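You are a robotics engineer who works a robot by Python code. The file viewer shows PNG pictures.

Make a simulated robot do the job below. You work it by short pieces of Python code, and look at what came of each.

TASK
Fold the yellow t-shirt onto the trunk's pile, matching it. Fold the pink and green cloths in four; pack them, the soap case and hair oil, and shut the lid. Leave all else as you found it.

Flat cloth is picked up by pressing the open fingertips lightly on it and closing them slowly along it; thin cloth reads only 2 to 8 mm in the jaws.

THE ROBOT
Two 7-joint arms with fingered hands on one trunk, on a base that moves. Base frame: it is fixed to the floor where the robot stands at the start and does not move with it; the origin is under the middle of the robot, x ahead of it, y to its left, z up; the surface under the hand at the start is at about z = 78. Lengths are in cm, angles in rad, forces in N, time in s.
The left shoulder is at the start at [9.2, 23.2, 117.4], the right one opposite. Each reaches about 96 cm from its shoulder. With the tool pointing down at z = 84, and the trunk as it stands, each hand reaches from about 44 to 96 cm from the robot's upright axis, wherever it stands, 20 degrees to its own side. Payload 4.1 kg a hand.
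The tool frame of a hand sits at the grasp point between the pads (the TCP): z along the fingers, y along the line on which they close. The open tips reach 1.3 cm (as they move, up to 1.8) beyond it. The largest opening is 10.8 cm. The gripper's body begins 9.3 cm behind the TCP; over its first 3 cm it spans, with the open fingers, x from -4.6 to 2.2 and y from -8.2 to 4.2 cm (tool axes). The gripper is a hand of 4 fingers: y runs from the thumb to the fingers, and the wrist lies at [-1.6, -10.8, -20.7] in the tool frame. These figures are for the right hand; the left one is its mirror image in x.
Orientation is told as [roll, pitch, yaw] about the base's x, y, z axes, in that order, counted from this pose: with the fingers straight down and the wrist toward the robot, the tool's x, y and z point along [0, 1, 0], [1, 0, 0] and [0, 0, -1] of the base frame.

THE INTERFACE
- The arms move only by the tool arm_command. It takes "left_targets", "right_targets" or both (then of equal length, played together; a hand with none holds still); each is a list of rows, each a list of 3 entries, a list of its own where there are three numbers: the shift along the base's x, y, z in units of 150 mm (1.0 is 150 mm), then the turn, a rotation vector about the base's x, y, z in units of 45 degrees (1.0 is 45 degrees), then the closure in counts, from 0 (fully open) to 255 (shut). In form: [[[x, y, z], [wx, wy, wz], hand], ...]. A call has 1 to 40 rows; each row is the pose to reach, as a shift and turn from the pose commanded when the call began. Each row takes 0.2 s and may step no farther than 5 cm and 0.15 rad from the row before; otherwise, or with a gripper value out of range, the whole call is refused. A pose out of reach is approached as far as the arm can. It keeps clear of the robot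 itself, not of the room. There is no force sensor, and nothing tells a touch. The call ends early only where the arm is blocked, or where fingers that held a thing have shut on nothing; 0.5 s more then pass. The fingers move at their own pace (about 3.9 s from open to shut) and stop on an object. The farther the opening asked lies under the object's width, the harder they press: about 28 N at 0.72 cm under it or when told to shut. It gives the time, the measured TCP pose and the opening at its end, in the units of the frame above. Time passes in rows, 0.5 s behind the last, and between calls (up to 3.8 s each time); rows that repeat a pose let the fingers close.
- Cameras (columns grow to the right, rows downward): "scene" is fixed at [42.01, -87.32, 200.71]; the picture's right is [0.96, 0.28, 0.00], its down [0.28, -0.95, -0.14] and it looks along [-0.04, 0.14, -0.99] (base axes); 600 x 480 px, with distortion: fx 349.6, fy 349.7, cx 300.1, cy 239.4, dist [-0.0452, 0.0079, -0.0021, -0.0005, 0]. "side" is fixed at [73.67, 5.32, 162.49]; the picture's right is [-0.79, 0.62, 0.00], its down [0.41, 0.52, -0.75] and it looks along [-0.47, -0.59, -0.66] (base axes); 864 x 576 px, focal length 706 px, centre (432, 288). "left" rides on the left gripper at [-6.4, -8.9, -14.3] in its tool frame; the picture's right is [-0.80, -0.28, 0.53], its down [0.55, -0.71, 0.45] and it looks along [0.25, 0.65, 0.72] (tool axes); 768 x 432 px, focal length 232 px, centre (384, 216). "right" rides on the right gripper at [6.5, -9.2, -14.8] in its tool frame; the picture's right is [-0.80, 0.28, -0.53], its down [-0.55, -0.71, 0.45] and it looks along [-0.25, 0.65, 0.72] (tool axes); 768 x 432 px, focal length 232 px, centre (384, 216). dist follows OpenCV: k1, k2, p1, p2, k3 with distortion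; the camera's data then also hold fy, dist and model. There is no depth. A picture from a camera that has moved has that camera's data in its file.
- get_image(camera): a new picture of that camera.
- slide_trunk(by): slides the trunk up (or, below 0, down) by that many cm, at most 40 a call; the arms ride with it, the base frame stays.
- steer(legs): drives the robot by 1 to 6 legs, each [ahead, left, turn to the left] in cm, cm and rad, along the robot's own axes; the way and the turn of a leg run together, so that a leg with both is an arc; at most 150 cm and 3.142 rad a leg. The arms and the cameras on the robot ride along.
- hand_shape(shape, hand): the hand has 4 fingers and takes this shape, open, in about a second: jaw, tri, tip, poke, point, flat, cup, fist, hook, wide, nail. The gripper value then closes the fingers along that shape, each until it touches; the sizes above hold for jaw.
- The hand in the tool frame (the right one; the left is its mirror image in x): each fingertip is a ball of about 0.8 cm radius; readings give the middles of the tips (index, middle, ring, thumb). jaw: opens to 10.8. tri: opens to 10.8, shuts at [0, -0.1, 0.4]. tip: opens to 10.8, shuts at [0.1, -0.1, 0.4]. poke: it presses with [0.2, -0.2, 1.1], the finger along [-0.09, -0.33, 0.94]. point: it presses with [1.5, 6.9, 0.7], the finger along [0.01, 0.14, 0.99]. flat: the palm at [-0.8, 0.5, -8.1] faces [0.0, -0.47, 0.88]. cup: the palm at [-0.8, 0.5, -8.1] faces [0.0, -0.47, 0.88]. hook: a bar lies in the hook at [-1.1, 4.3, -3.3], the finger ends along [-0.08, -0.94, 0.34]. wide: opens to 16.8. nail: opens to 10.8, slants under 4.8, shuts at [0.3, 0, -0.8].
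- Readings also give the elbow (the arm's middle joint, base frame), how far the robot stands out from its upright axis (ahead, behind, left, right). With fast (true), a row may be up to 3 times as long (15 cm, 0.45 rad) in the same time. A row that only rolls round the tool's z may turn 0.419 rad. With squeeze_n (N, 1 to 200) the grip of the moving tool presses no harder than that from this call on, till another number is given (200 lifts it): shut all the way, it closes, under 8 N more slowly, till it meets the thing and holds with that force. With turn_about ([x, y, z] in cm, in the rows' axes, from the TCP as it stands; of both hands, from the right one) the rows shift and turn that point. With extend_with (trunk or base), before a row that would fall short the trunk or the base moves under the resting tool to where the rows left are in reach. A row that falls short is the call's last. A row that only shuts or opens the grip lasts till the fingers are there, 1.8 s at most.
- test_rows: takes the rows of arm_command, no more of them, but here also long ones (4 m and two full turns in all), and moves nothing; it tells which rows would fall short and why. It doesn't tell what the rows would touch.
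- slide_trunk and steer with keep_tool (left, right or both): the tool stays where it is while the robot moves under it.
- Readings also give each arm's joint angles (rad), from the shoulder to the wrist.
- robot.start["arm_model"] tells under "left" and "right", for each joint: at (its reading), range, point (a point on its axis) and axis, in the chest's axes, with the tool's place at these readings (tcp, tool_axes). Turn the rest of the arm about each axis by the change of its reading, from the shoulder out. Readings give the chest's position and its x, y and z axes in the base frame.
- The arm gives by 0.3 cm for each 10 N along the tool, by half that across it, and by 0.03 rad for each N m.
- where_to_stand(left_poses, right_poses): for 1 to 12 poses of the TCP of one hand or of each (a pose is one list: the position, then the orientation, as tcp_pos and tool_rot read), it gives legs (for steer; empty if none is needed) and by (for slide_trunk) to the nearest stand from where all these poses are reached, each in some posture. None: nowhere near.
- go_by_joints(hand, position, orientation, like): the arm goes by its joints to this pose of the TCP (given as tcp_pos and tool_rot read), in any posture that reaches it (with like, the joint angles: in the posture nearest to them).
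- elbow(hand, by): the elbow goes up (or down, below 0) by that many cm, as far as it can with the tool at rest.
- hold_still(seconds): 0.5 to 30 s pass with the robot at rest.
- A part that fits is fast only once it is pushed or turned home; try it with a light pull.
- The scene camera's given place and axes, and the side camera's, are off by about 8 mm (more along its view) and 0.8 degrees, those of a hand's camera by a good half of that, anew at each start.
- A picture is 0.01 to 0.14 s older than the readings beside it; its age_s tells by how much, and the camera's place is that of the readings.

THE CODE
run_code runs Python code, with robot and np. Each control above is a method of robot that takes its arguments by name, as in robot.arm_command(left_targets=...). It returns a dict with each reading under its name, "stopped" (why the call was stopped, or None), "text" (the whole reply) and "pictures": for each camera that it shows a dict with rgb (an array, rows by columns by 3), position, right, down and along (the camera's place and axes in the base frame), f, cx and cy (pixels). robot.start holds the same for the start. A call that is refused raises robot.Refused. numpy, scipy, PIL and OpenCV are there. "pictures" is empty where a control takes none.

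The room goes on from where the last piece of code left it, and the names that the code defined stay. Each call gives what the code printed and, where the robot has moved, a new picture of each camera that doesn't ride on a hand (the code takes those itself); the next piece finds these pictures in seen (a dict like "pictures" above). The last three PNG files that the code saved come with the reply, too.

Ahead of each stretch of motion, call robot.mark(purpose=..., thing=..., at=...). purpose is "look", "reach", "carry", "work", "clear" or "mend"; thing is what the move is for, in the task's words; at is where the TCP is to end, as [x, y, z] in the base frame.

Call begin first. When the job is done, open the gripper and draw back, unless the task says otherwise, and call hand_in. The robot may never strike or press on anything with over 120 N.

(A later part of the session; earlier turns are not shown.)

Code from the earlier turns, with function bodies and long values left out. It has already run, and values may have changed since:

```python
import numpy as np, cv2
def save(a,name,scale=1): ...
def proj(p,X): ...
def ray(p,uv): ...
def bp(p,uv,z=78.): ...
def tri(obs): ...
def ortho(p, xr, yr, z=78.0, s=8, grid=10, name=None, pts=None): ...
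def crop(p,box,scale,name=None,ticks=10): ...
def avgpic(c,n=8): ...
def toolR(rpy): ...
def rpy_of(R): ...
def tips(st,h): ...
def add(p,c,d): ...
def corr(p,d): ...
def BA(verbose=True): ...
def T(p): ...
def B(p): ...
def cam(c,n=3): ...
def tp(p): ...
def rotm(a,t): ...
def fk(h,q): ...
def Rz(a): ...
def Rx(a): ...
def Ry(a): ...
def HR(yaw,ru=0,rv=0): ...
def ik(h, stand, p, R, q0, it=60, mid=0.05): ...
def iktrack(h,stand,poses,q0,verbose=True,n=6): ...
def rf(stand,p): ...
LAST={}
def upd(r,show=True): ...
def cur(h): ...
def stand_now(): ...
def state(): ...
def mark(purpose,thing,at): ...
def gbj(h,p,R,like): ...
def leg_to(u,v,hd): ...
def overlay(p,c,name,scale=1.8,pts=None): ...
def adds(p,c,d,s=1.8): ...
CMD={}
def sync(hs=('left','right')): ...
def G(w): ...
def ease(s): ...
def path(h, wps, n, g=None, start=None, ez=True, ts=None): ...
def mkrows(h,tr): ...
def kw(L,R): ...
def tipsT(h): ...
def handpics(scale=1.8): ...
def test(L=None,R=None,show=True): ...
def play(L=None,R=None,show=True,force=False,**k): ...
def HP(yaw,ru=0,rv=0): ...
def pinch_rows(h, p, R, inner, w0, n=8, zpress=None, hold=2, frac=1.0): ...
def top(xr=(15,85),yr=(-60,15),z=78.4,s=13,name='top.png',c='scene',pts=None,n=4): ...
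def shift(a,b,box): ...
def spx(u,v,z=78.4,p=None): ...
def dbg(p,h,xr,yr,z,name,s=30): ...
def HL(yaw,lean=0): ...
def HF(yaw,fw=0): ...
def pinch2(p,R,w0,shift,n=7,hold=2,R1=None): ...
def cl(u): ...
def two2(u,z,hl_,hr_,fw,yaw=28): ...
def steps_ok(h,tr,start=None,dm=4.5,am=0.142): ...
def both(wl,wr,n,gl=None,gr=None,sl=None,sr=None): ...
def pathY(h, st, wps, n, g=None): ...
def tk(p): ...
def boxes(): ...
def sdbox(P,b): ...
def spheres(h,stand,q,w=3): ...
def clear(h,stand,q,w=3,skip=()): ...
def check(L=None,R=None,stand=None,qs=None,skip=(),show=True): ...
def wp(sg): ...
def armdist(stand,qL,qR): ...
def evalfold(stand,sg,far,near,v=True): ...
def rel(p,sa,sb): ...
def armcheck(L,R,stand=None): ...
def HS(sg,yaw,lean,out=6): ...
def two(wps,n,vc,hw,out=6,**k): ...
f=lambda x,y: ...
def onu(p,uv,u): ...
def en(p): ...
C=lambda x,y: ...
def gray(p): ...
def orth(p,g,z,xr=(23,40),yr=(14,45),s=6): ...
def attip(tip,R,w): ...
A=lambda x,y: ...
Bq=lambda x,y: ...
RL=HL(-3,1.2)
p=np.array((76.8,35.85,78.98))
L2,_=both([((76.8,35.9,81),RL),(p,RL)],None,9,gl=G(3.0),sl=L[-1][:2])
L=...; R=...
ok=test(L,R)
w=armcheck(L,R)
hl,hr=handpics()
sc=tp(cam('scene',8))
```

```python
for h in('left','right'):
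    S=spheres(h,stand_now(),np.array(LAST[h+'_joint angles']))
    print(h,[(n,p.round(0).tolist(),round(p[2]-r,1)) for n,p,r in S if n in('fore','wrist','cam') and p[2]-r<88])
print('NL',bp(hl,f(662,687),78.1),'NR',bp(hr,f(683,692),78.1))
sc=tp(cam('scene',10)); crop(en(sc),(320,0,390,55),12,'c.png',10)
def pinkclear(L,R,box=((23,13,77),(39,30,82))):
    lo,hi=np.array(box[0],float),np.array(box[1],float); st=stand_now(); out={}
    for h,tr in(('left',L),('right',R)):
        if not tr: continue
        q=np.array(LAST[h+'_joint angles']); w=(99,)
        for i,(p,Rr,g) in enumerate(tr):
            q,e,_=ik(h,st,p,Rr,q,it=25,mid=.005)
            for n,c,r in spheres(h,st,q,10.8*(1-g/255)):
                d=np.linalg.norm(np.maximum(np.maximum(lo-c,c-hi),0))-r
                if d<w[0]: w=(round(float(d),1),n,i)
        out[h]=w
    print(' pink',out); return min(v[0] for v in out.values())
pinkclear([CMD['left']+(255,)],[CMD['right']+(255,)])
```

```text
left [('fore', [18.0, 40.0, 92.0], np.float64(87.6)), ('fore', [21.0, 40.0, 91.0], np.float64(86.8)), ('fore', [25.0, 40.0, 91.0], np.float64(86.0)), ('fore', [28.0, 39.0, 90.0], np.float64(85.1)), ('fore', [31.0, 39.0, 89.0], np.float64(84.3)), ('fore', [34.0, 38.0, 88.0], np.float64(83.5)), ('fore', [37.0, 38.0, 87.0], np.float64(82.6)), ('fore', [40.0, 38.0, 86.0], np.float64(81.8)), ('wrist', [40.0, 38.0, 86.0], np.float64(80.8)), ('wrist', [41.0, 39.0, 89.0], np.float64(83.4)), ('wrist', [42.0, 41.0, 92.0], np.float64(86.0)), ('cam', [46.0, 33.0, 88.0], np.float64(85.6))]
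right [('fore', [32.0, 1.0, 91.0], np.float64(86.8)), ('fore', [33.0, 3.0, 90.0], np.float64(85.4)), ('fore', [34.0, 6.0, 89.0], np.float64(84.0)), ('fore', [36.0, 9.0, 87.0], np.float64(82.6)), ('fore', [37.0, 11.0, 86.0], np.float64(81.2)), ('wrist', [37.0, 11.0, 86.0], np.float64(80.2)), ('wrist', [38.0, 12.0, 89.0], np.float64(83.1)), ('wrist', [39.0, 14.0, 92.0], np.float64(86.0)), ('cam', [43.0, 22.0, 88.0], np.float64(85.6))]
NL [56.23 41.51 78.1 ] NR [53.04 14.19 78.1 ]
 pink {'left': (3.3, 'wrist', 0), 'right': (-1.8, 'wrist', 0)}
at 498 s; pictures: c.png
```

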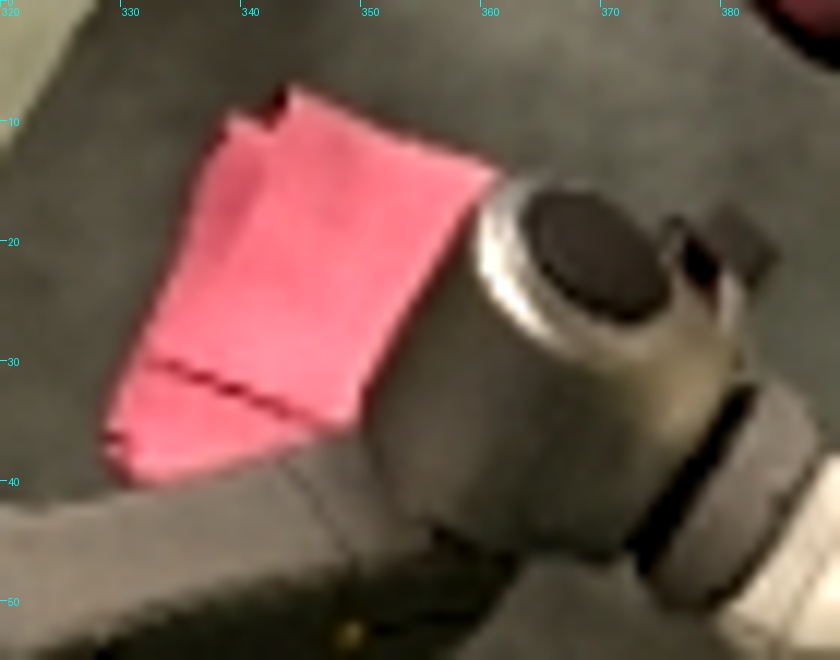

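```python
mark('mend','green cloth: roll the crease back to the middle',(60.3,15.5,80.1))
L,R=both([((65.3,37.2,83.8),HL(-6,24)),((68.6,37.1,84.2),HL(-6,10)),((70.0,37.0,83.1),HL(-6,4))],
         [((62.4,15.4,83.9),HL(0,24)),((65.6,15.2,84.3),HL(0,10)),((67.0,15.1,83.2),HL(0,4))],9,gl=255,gr=255)
L2,R2=both([((66.4,37.2,82.5),HL(-6,13)),((64.4,37.3,81.2),HL(-7,21)),((63.1,37.35,80.1),HL(-7,25))],
           [((63.5,15.4,82.5),HL(0,13)),((61.6,15.5,81.2),HL(0,21)),((60.3,15.55,80.1),HL(0,25))],9,gl=255,gr=255,sl=L[-1][:2],sr=R[-1][:2])
L+=L2;R+=R2
ok=test(L,R); c=check(L,R); w=armcheck(L,R); pinkclear(L[5:],R[5:])
if ok and w[0]>1: play(L,R)
hl,hr=handpics()
sc=tp(cam('scene',8)); ortho(sc,(48,84),(7,45),78.5,18,2,'a.png')
```

```text
TEST: every row is in reach
 check left (3.3, 'wrist', 'table', 0) min|q6| 0.10 end q [ 0.16  0.27 -0.64  1.36 -0.61 -0.48  1.1 ] elb [ 15.  54. 100.] err 0.0
 check right (2.9, 'wrist', 'table', 0) min|q6| 0.98 end q [ 0.36  0.39 -1.15  1.4  -0.69 -0.98  1.69] elb [ 23. -13. 103.] err 0.0
 arms (5.5, 'cam', 'cam', 7)
 pink {'left': (6.0, 'wrist', 12), 'right': (1.0, 'wrist', 12)}
t 501.9 stopped None stand [ -0.52  22.04   1.84 136.06]
  left [63.06 37.33 80.17] rpy [ -0.2 -25.1  -7. ] w 0.73 q [ 0.16  0.26 -0.63  1.37 -0.61 -0.48  1.08] elb [14. 54. 99.]
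  right [60.27 15.59 80.08] rpy [  0.2 -25.   -0.1] w 0.63 q [ 0.36  0.41 -1.15  1.42 -0.69 -0.99  1.7 ] elb [ 23. -13. 103.]
   left meas-cmd [-0.04 -0.02  0.07] tips [[-0.78, 1.18, 0.43], [1.02, 0.88, 0.29], [2.62, 0.64, -0.04], [-0.21, -0.37, 0.01]]
   right meas-cmd [-0.03  0.04 -0.02] tips [[0.97, 1.09, 0.35], [-1.03, 0.89, 0.29], [-2.69, 0.64, 0.02], [0.22, -0.17, 0.03]]
at 502 s; pictures: scene, side, hl.png, hr.png, a.png
```

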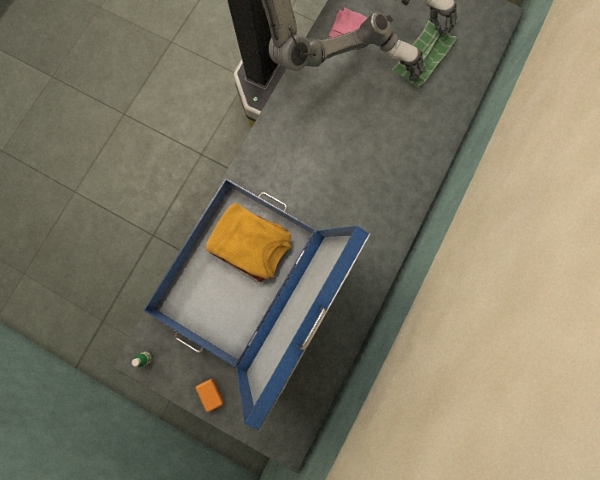

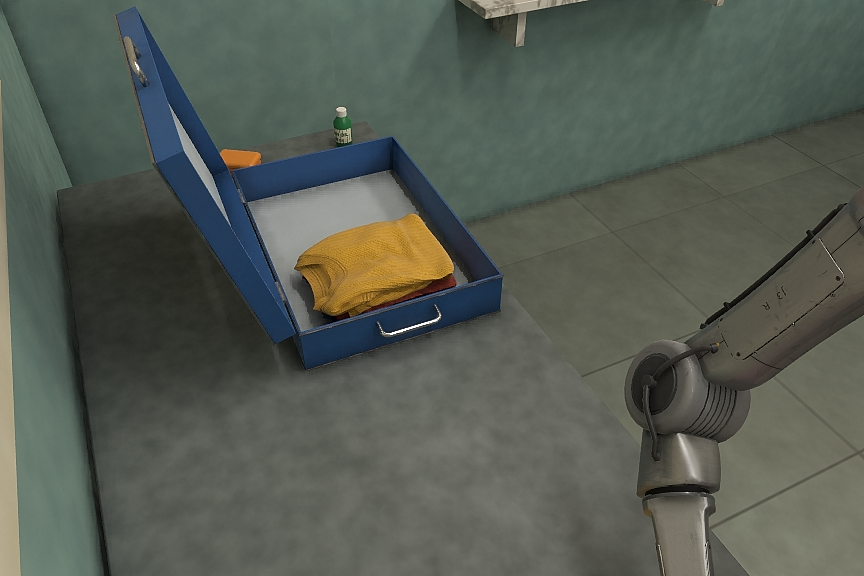

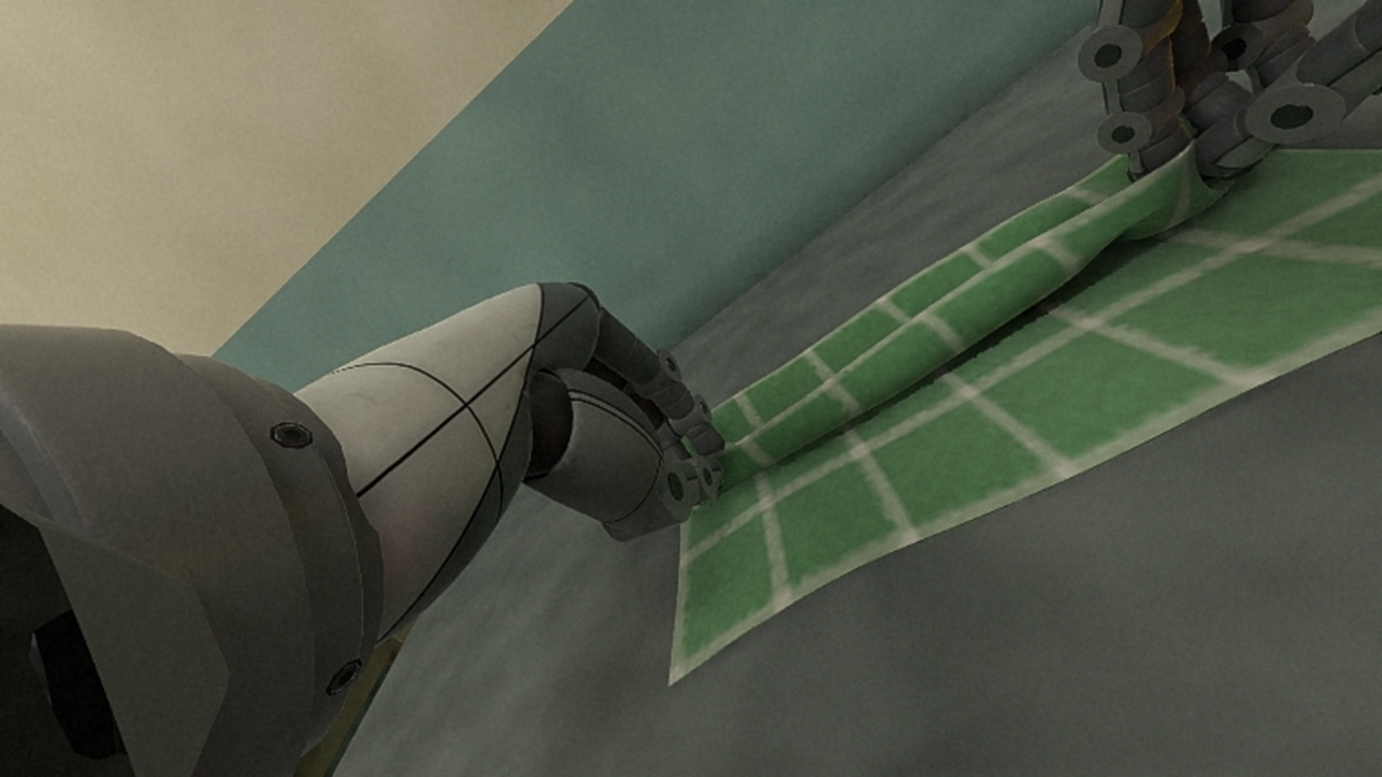

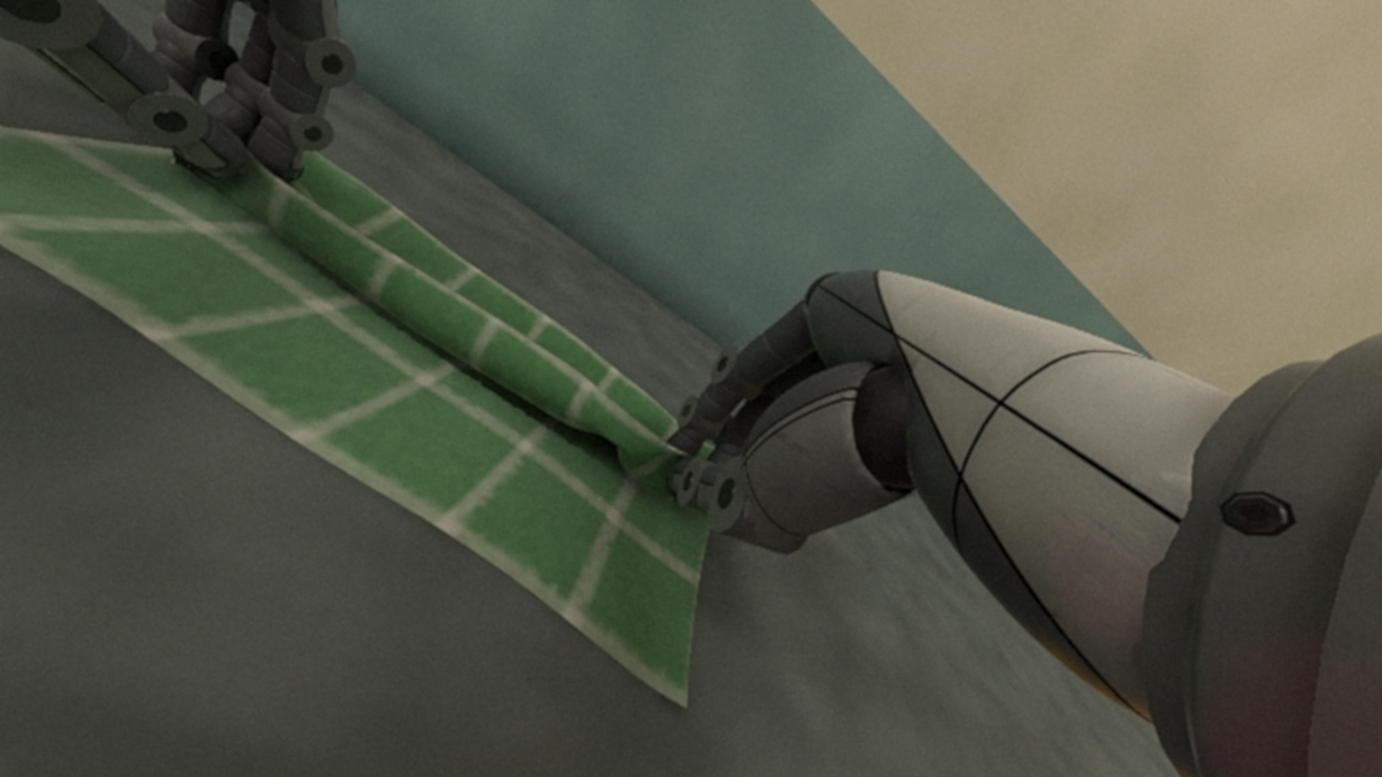

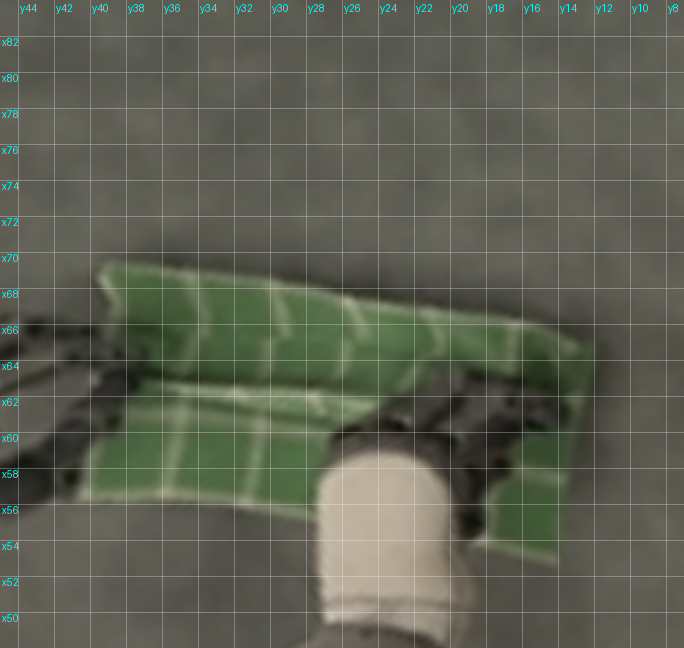

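```python
(pl,Rl),(pr,Rr)=CMD['left'],CMD['right']
mark('work','green cloth: let the edge down',(57,15.5,83))
d=lambda k:np.array((-k,0,0))
L=[(pl+d(.5)+[0,0,.15],Rl,G(1.4)),(pl+d(1.2)+[0,0,.3],Rl,G(2.6))]; R=[(pr+d(.5)+[0,0,.15],Rr,G(1.4)),(pr+d(1.2)+[0,0,.3],Rr,G(2.6))]
L2,R2=both([attip((62,37.45,80.1),HL(-7,8),3.5),attip((59.3,37.7,79.9),HL(-7,0),3.5),attip((58.3,37.8,82.5),HL(-7,0),3.5)],
           [attip((59.2,15.6,80.1),HL(0,8),3.5),attip((56.5,15.7,79.9),HL(0,0),3.5),attip((55.5,15.7,82.5),HL(0,0),3.5)],11,gl=G(3.5),gr=G(3.5),sl=L[-1][:2],sr=R[-1][:2])
L+=L2;R+=R2
ok=test(L,R); c=check(L,R); w=armcheck(L,R); pc=pinkclear(L,R)
print([(tr[0]+tr[1]@np.array((0,-(10.8*(1-tr[2]/255))/2-.8,.3))).round(1).tolist() for tr in R])
if ok and w[0]>1 and pc>0: play(L,R)
hl,hr=handpics()
sc=tp(cam('scene',8)); ortho(sc,(48,84),(7,45),78.5,18,2,'a.png')
```

```text
TEST: every row is in reach
 check left (5.8, 'wrist', 'table', 0) min|q6| 0.49 end q [ 0.27  0.48 -0.82  1.77  0.05 -1.12  0.85] elb [ 18.  61. 103.] err 0.0
 check right (5.1, 'wrist', 'table', 0) min|q6| 1.00 end q [ 0.39  0.45 -1.11  1.79 -0.08 -1.33  1.31] elb [ 24. -15. 104.] err 0.0
 arms (5.9, 'cam', 'cam', 8)
 pink {'left': (5.8, 'wrist', 1), 'right': (1.1, 'wrist', 0)}
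[[58.6, 15.6, 79.3], [57.3, 15.6, 79.2], [56.8, 15.6, 79.1], [56.7, 15.6, 79.1], [56.3, 15.6, 79.1], [55.7, 15.6, 79.2], [54.9, 15.6, 79.4], [54.0, 15.6, 79.5], [52.5, 15.7, 79.8], [51.4, 15.7, 80.0], [50.8, 15.7, 80.8], [50.5, 15.7, 81.9], [50.4, 15.7, 82.6]]
t 505.0 stopped None stand [ -0.52  22.04   1.84 136.04]
  left [55.72 38.12 82.97] rpy [-0.1 -0.1 -7. ] w 3.44 q [ 0.28  0.48 -0.83  1.77  0.05 -1.12  0.86] elb [ 18.  62. 103.]
  right [52.87 15.71 82.96] rpy [ 0.1 -0.1 -0.1] w 3.19 q [ 0.39  0.47 -1.12  1.8  -0.08 -1.33  1.33] elb [ 24. -15. 104.]
   left meas-cmd [-0.05  0.01  0.05] tips [[-0.84, 2.43, 0.36], [1.04, 2.46, 0.35], [2.81, 2.56, 0.03], [0.2, -2.67, 0.3]]
   right meas-cmd [-0.08  0.01  0.04] tips [[0.84, 2.56, 0.42], [-0.99, 2.45, 0.38], [-2.72, 2.65, 0.05], [-0.24, -2.59, 0.32]]
at 505 s; pictures: scene, side, hl.png, hr.png, a.png
```

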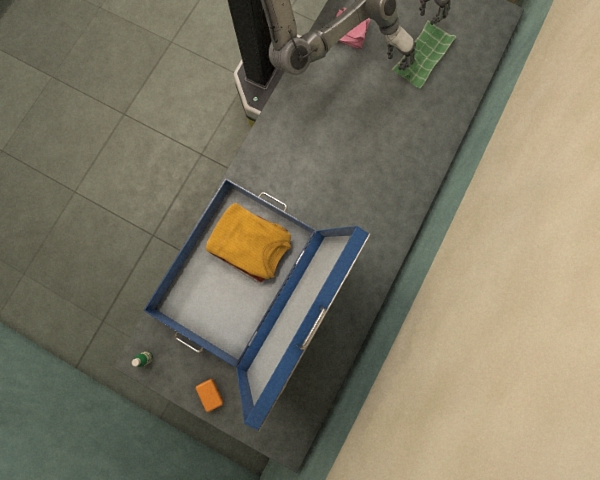

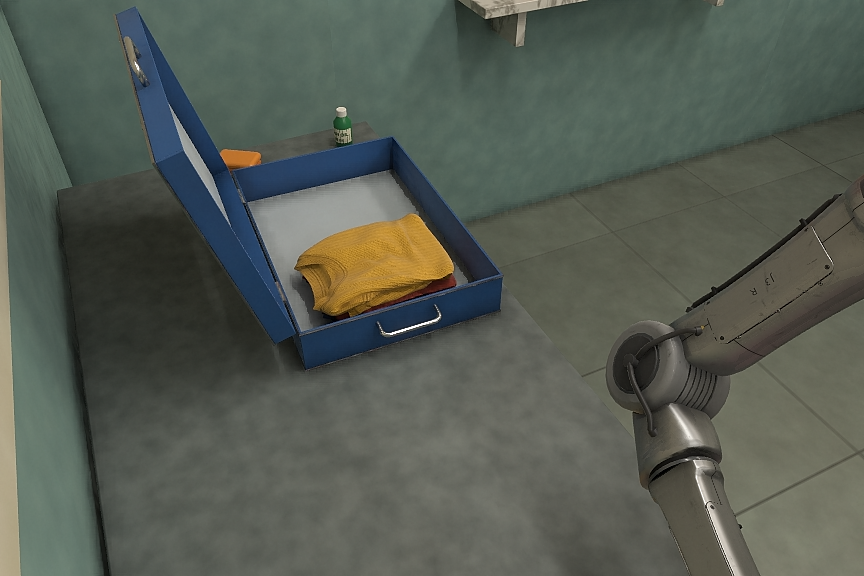

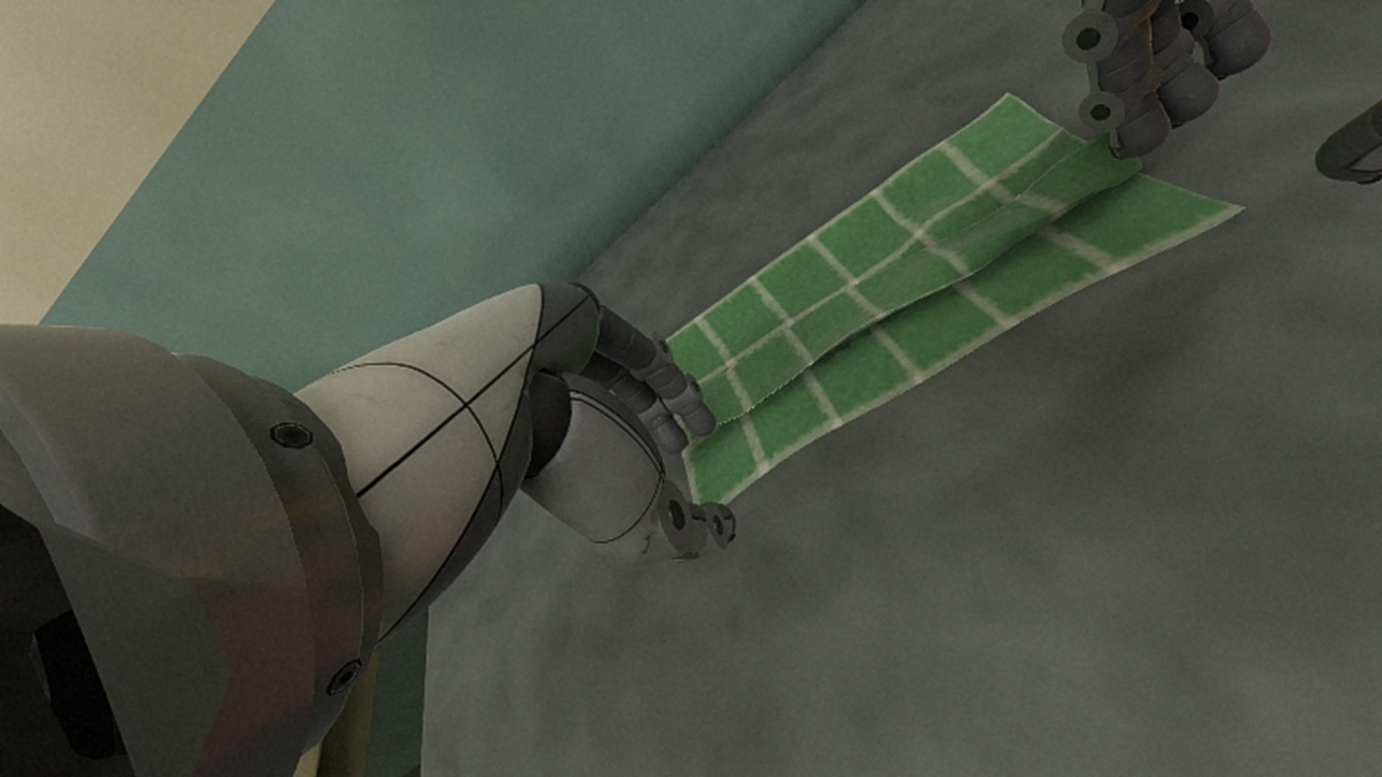

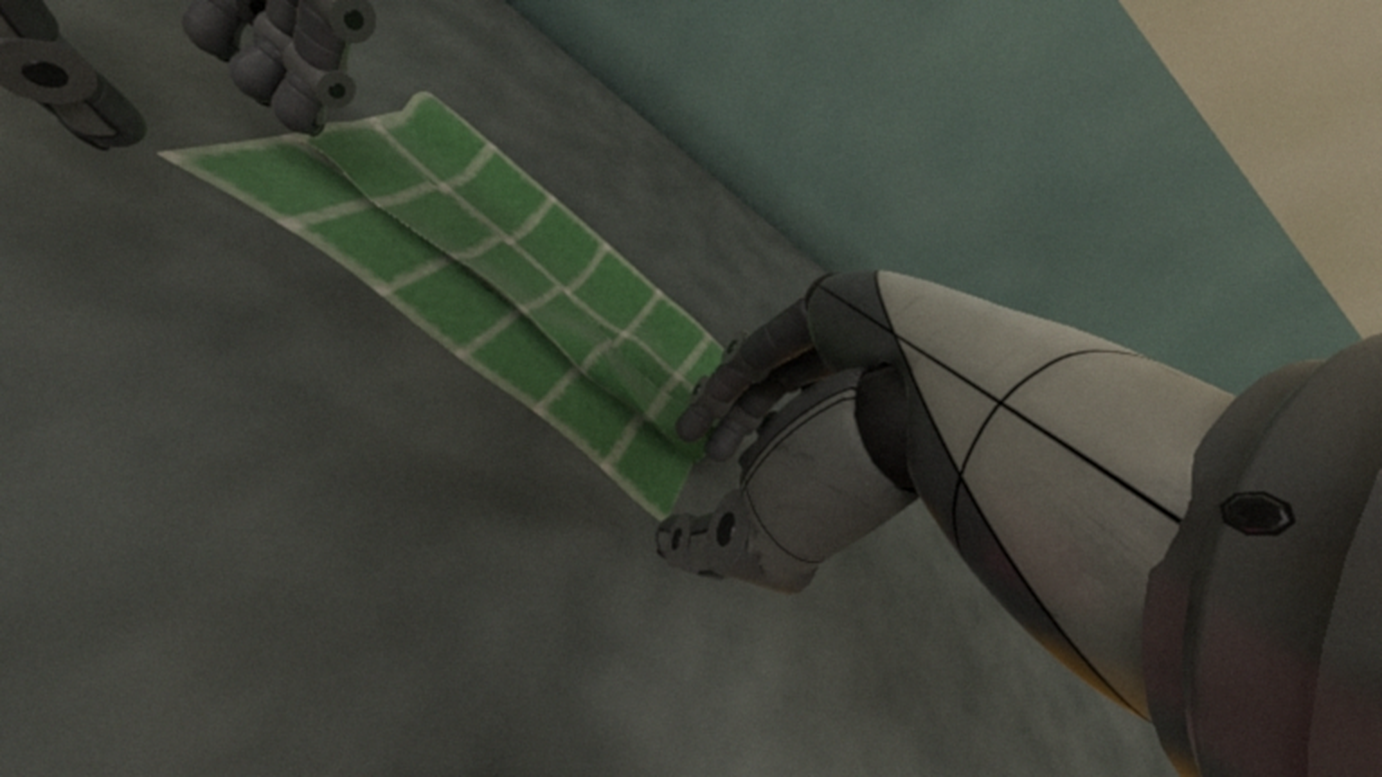

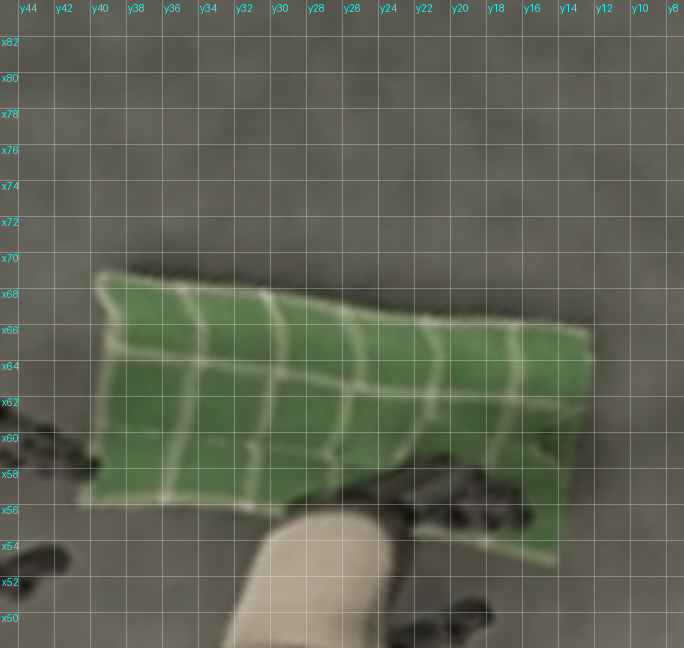

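```python
import linecache
hl,hr=handpics()
sd=tp(cam('side',4)); 
sc=top(xr=(15,80),yr=(0,55),s=16)
print(cur('left')[0],cur('right')[0]); print(tipsT('left'),tipsT('right'))
print(proj(sd,np.array([[60,39,78.3],[57,14,78.3],[64,39,78.3]])))
```

```text
[55.72 38.12 82.97] [52.87 15.71 82.96]
[[58.03 36.99 82.62]
 [58.28 38.85 82.62]
 [58.6  40.6  82.94]
 [53.09 38.64 82.66]] [[55.43 16.55 82.55]
 [55.32 14.72 82.58]
 [55.51 12.98 82.91]
 [50.28 15.47 82.63]]
[[ 691.32 1358.58]
 [ 532.45  890.33]
 [ 642.6  1406.27]]
at 505 s; pictures: hl.png, hr.png, top.png
```

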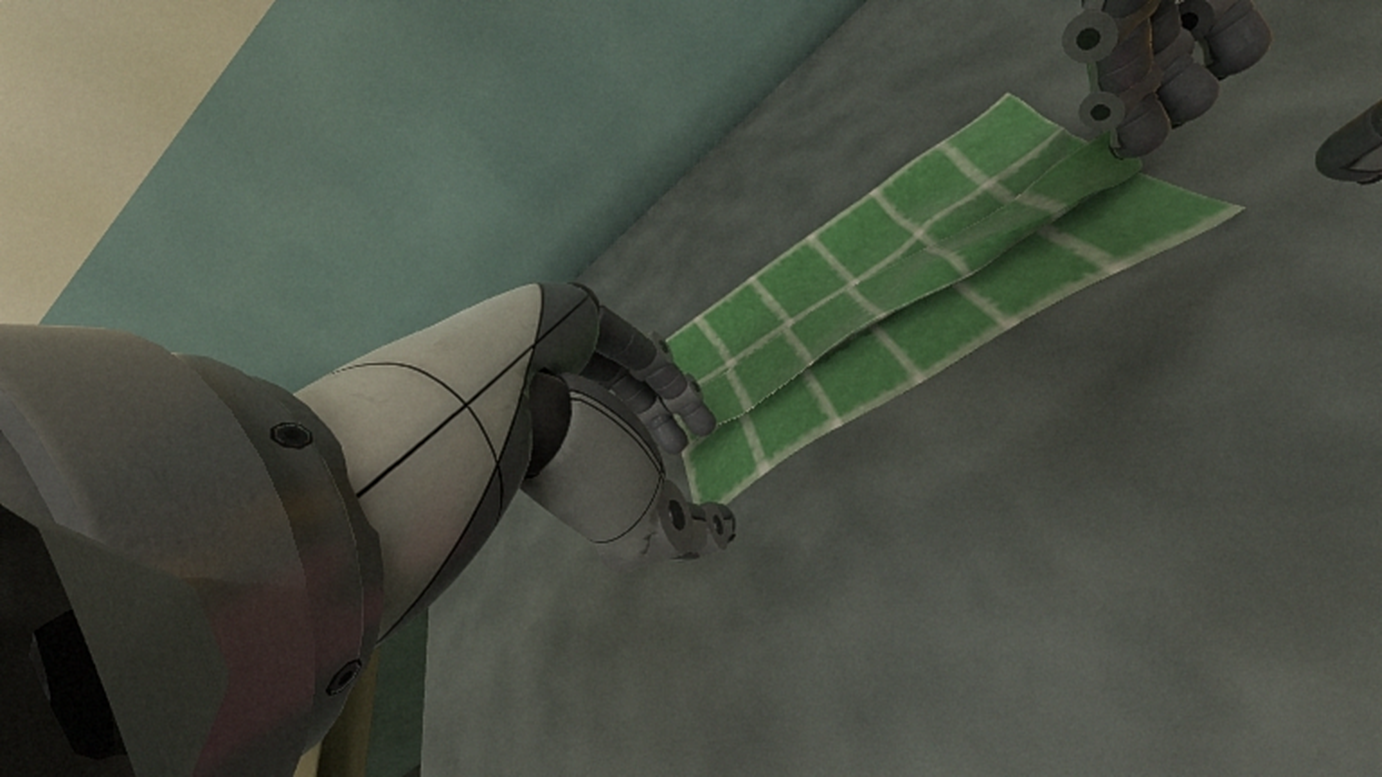

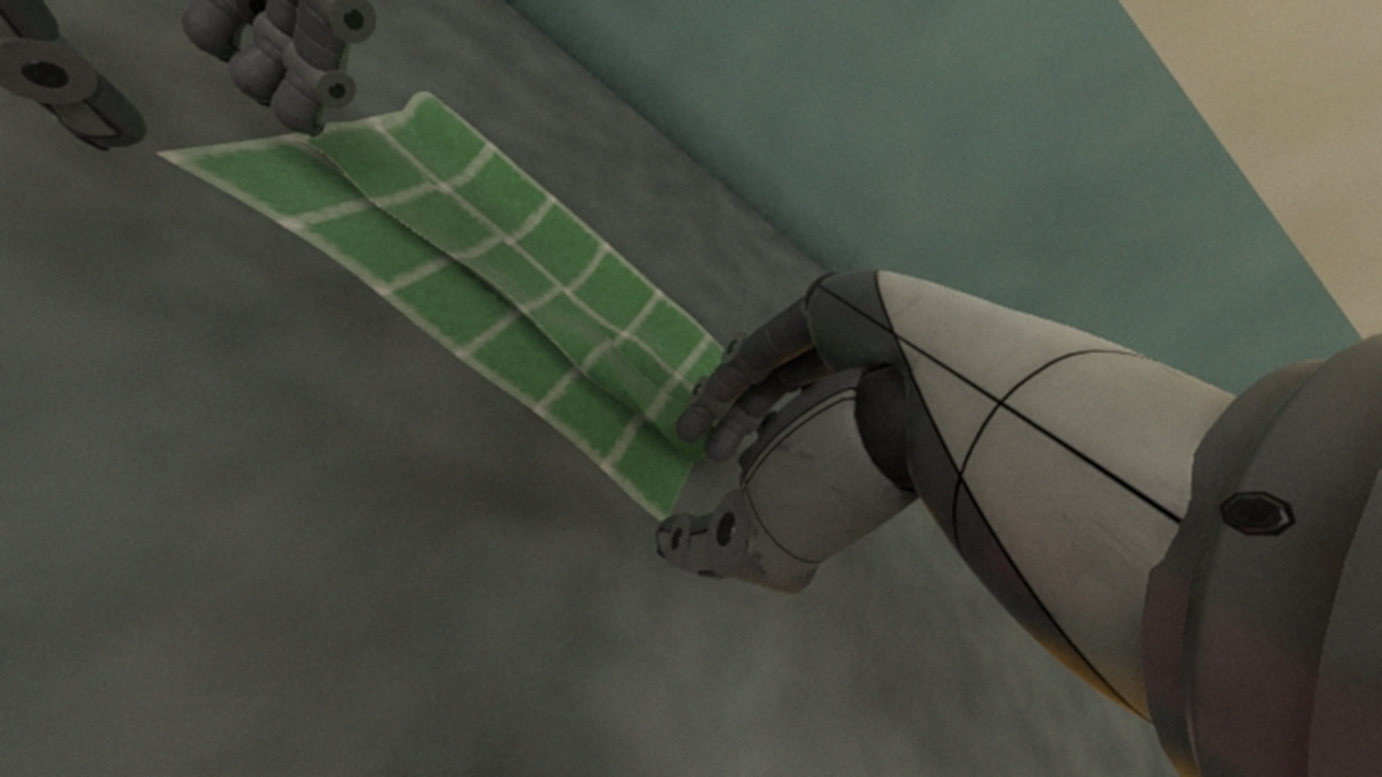

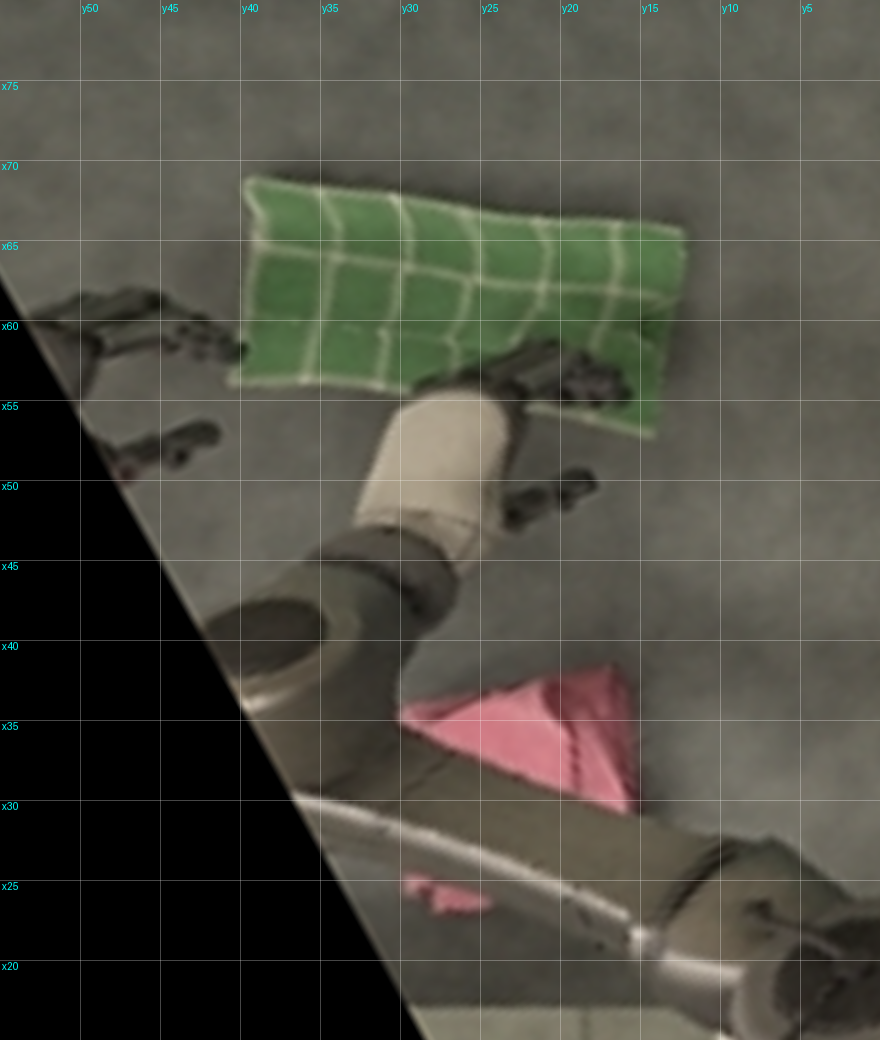

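```python
pl=cam('left',10); pr=cam('right',10); hl,hr=tp(pl),tp(pr)
crop(en(pl),(355,40,705,295),4,'a.png',ticks=20)
crop(en(pr),(80,40,430,300),4,'b.png',ticks=20)
crop(en(pl),(500,45,660,165),8,'c.png',ticks=10)
```

```text
at 505 s; pictures: a.png, b.png, c.png
```

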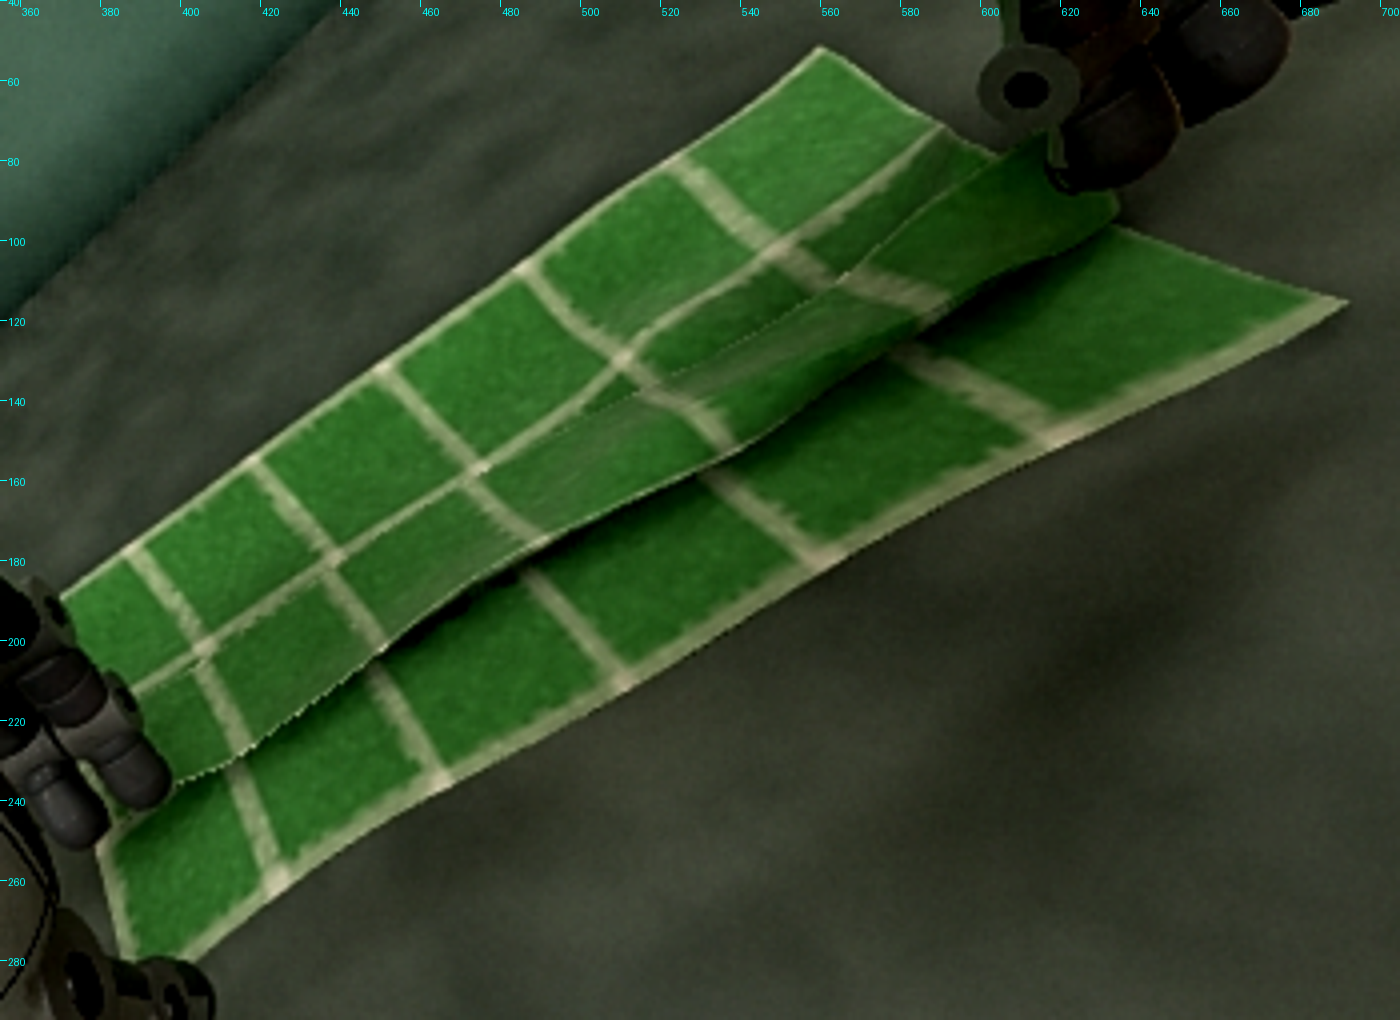

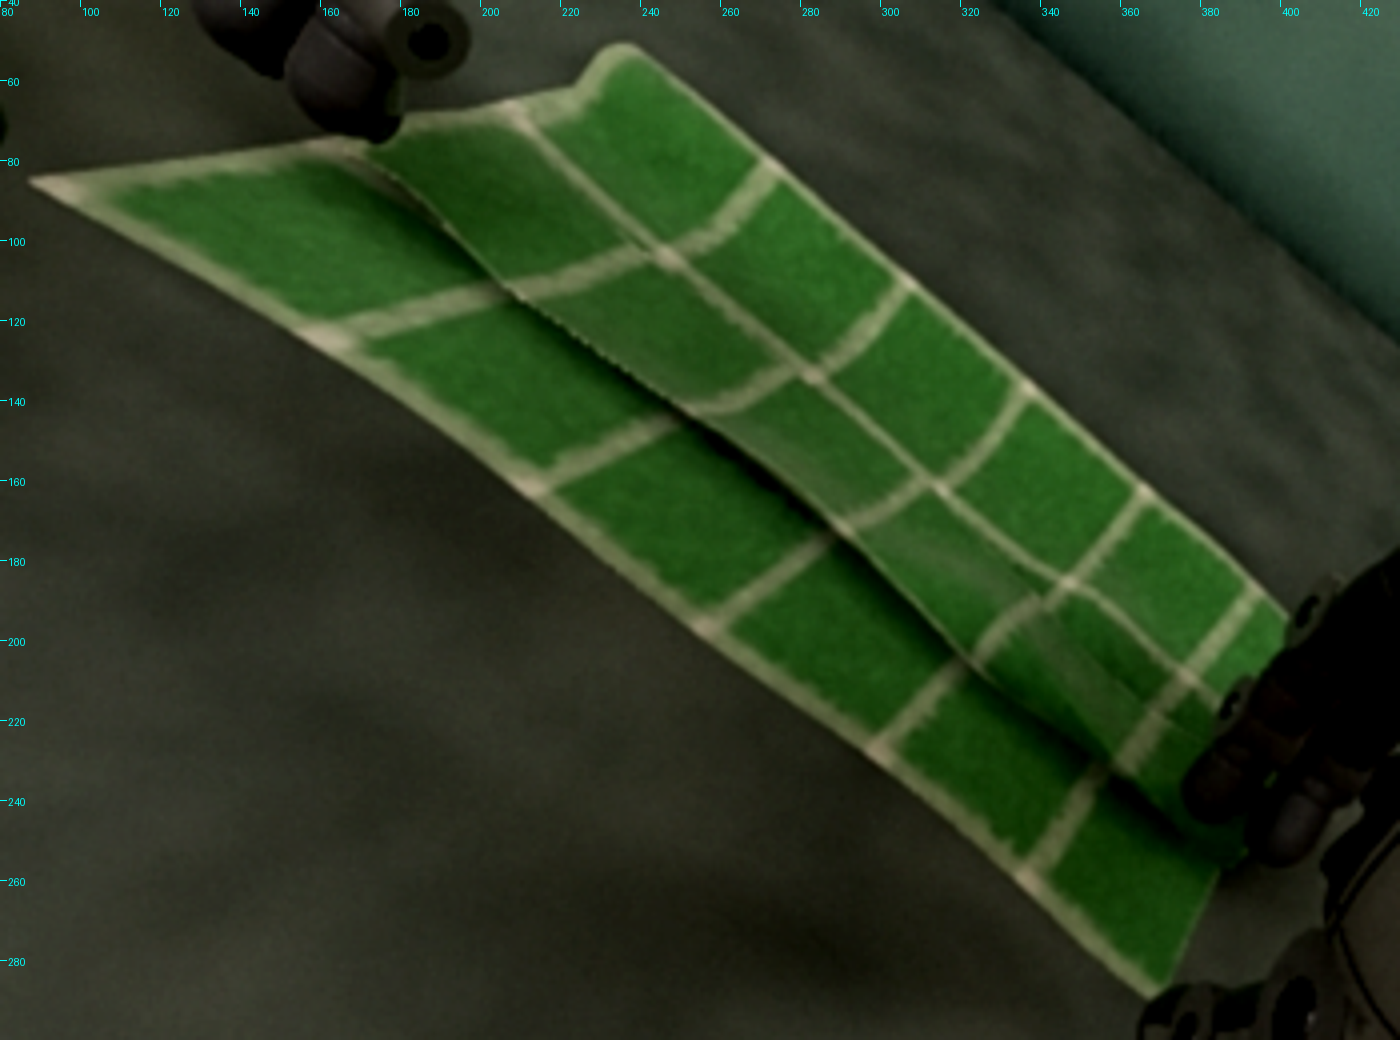

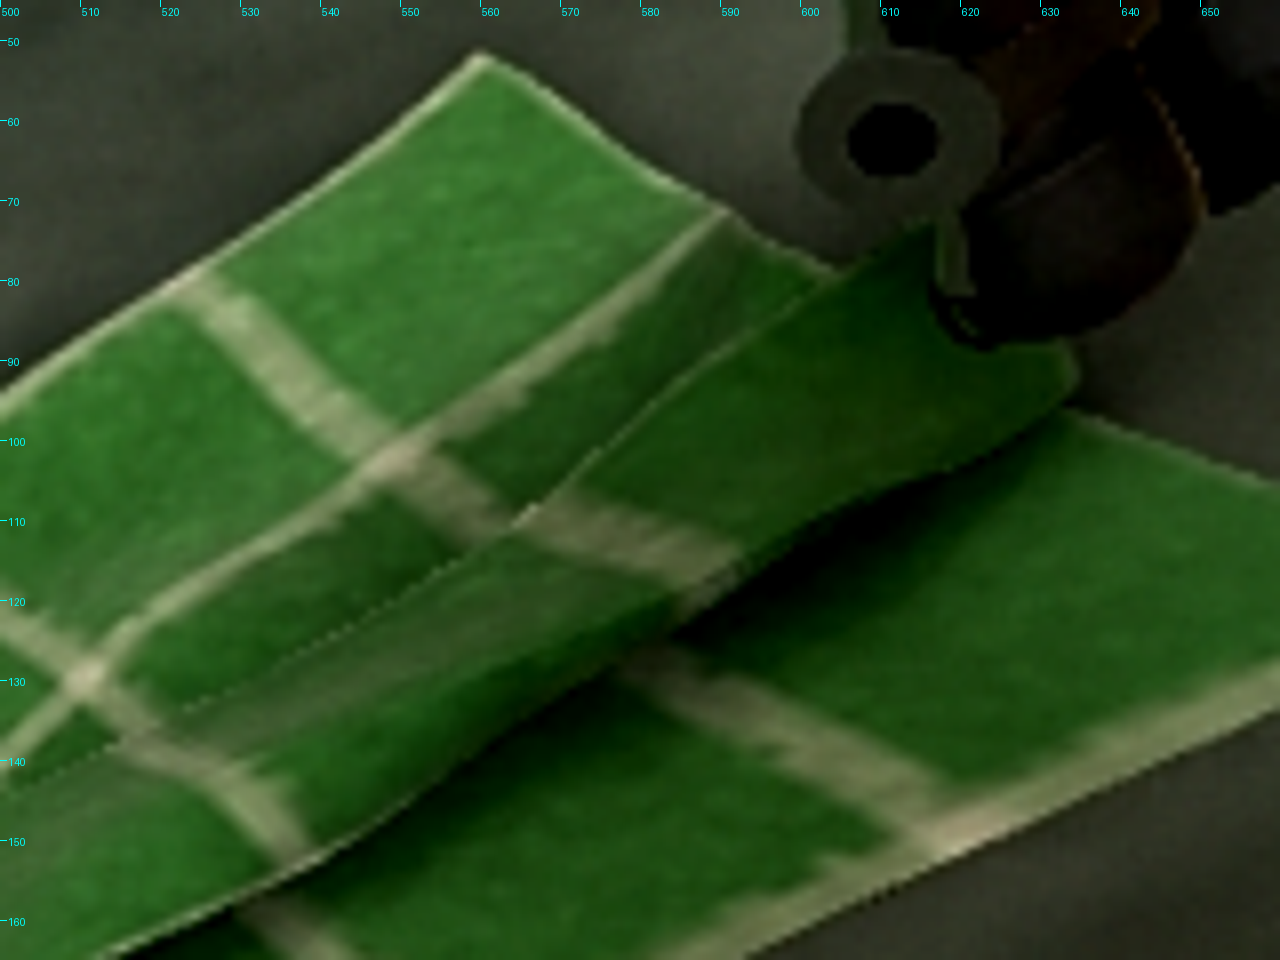

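```python
crop(en(pr),(310,160,430,300),8,'b.png',ticks=10)
crop(en(pl),(360,150,500,290),8,'a.png',ticks=10)
pairs={'S1 crease':((521,80),(394,187)),'S1 x':((549,102),(377,209)),'S1 edge':((566,108),(370,218)),'S1 nose':((590,118),(357,232)),'S1 bot':((618,150),(336,259)),
'S2 crease':((486,106),(366,161)),'S2 x':((510,129),(347,186)),'S2 edge':((519,137),(340,191)),'S2 nose':((538,153),(323,207)),'S2 bot':((560,180),(300,228)),
'S3 crease':((449,132),(336,136)),'S3 x':((473,157),(313,161)),'S3 nose':((489,175),(291,171)),'S3 bot':((510,212),(257,197)),
'S4 crease':((417,155),(307,110)),'S4 x':((438,179),(283,134)),'S4 nose':((450,202),(255,143)),'S4 bot':((465,237),(215,163)),
'S5 crease':((387,177),(273,80)),'S5 x':((405,203),(247,105)),'S5 nose':((415,229),(208,113)),'S5 bot':((423,264),(162,125))}
for k,(a,b) in pairs.items():
    X,e=tri([(hl,a),(hr,b)]); print(k,X.round(2),np.round(e,2))
```

```text
S1 crease [66.88 15.81 78.32] [0.07 0.07]
S1 x [62.42 16.59 77.67] [0.01 0.01]
S1 edge [59.98 17.15 78.42] [0.01 0.01]
S1 nose [56.93 17.99 79.29] [0.08 0.08]
S1 bot [54.15 18.33 77.55] [0.02 0.02]
S2 crease [66.33 20.77 79.38] [0.02 0.02]
S2 x [62.65 21.02 77.88] [0.08 0.08]
S2 edge [60.98 21.43 78.19] [0.03 0.03]
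S2 nose [58.01 21.99 78.24] [0.06 0.06]
S2 bot [55.05 22.67 77.48] [0.01 0.01]
S3 crease [67.33 25.3  79.05] [0.07 0.07]
S3 x [62.87 25.61 77.89] [0.1 0.1]
S3 nose [59.11 26.38 78.82] [0.03 0.03]
S3 bot [55.62 27.34 77.2 ] [0.04 0.04]
S4 crease [68.34 29.74 78.76] [0.04 0.04]
S4 x [63.95 29.87 77.57] [0.08 0.08]
S4 nose [60.12 30.71 78.03] [0.04 0.04]
S4 bot [56.46 31.88 76.99] [0.06 0.06]
S5 crease [68.61 34.4  79.06] [0.01 0.01]
S5 x [64.87 34.69 77.08] [0.02 0.02]
S5 nose [60.31 35.42 77.76] [0.03 0.03]
S5 bot [56.99 36.93 76.84] [0.1 0.1]
at 505 s; pictures: b.png, a.png
```

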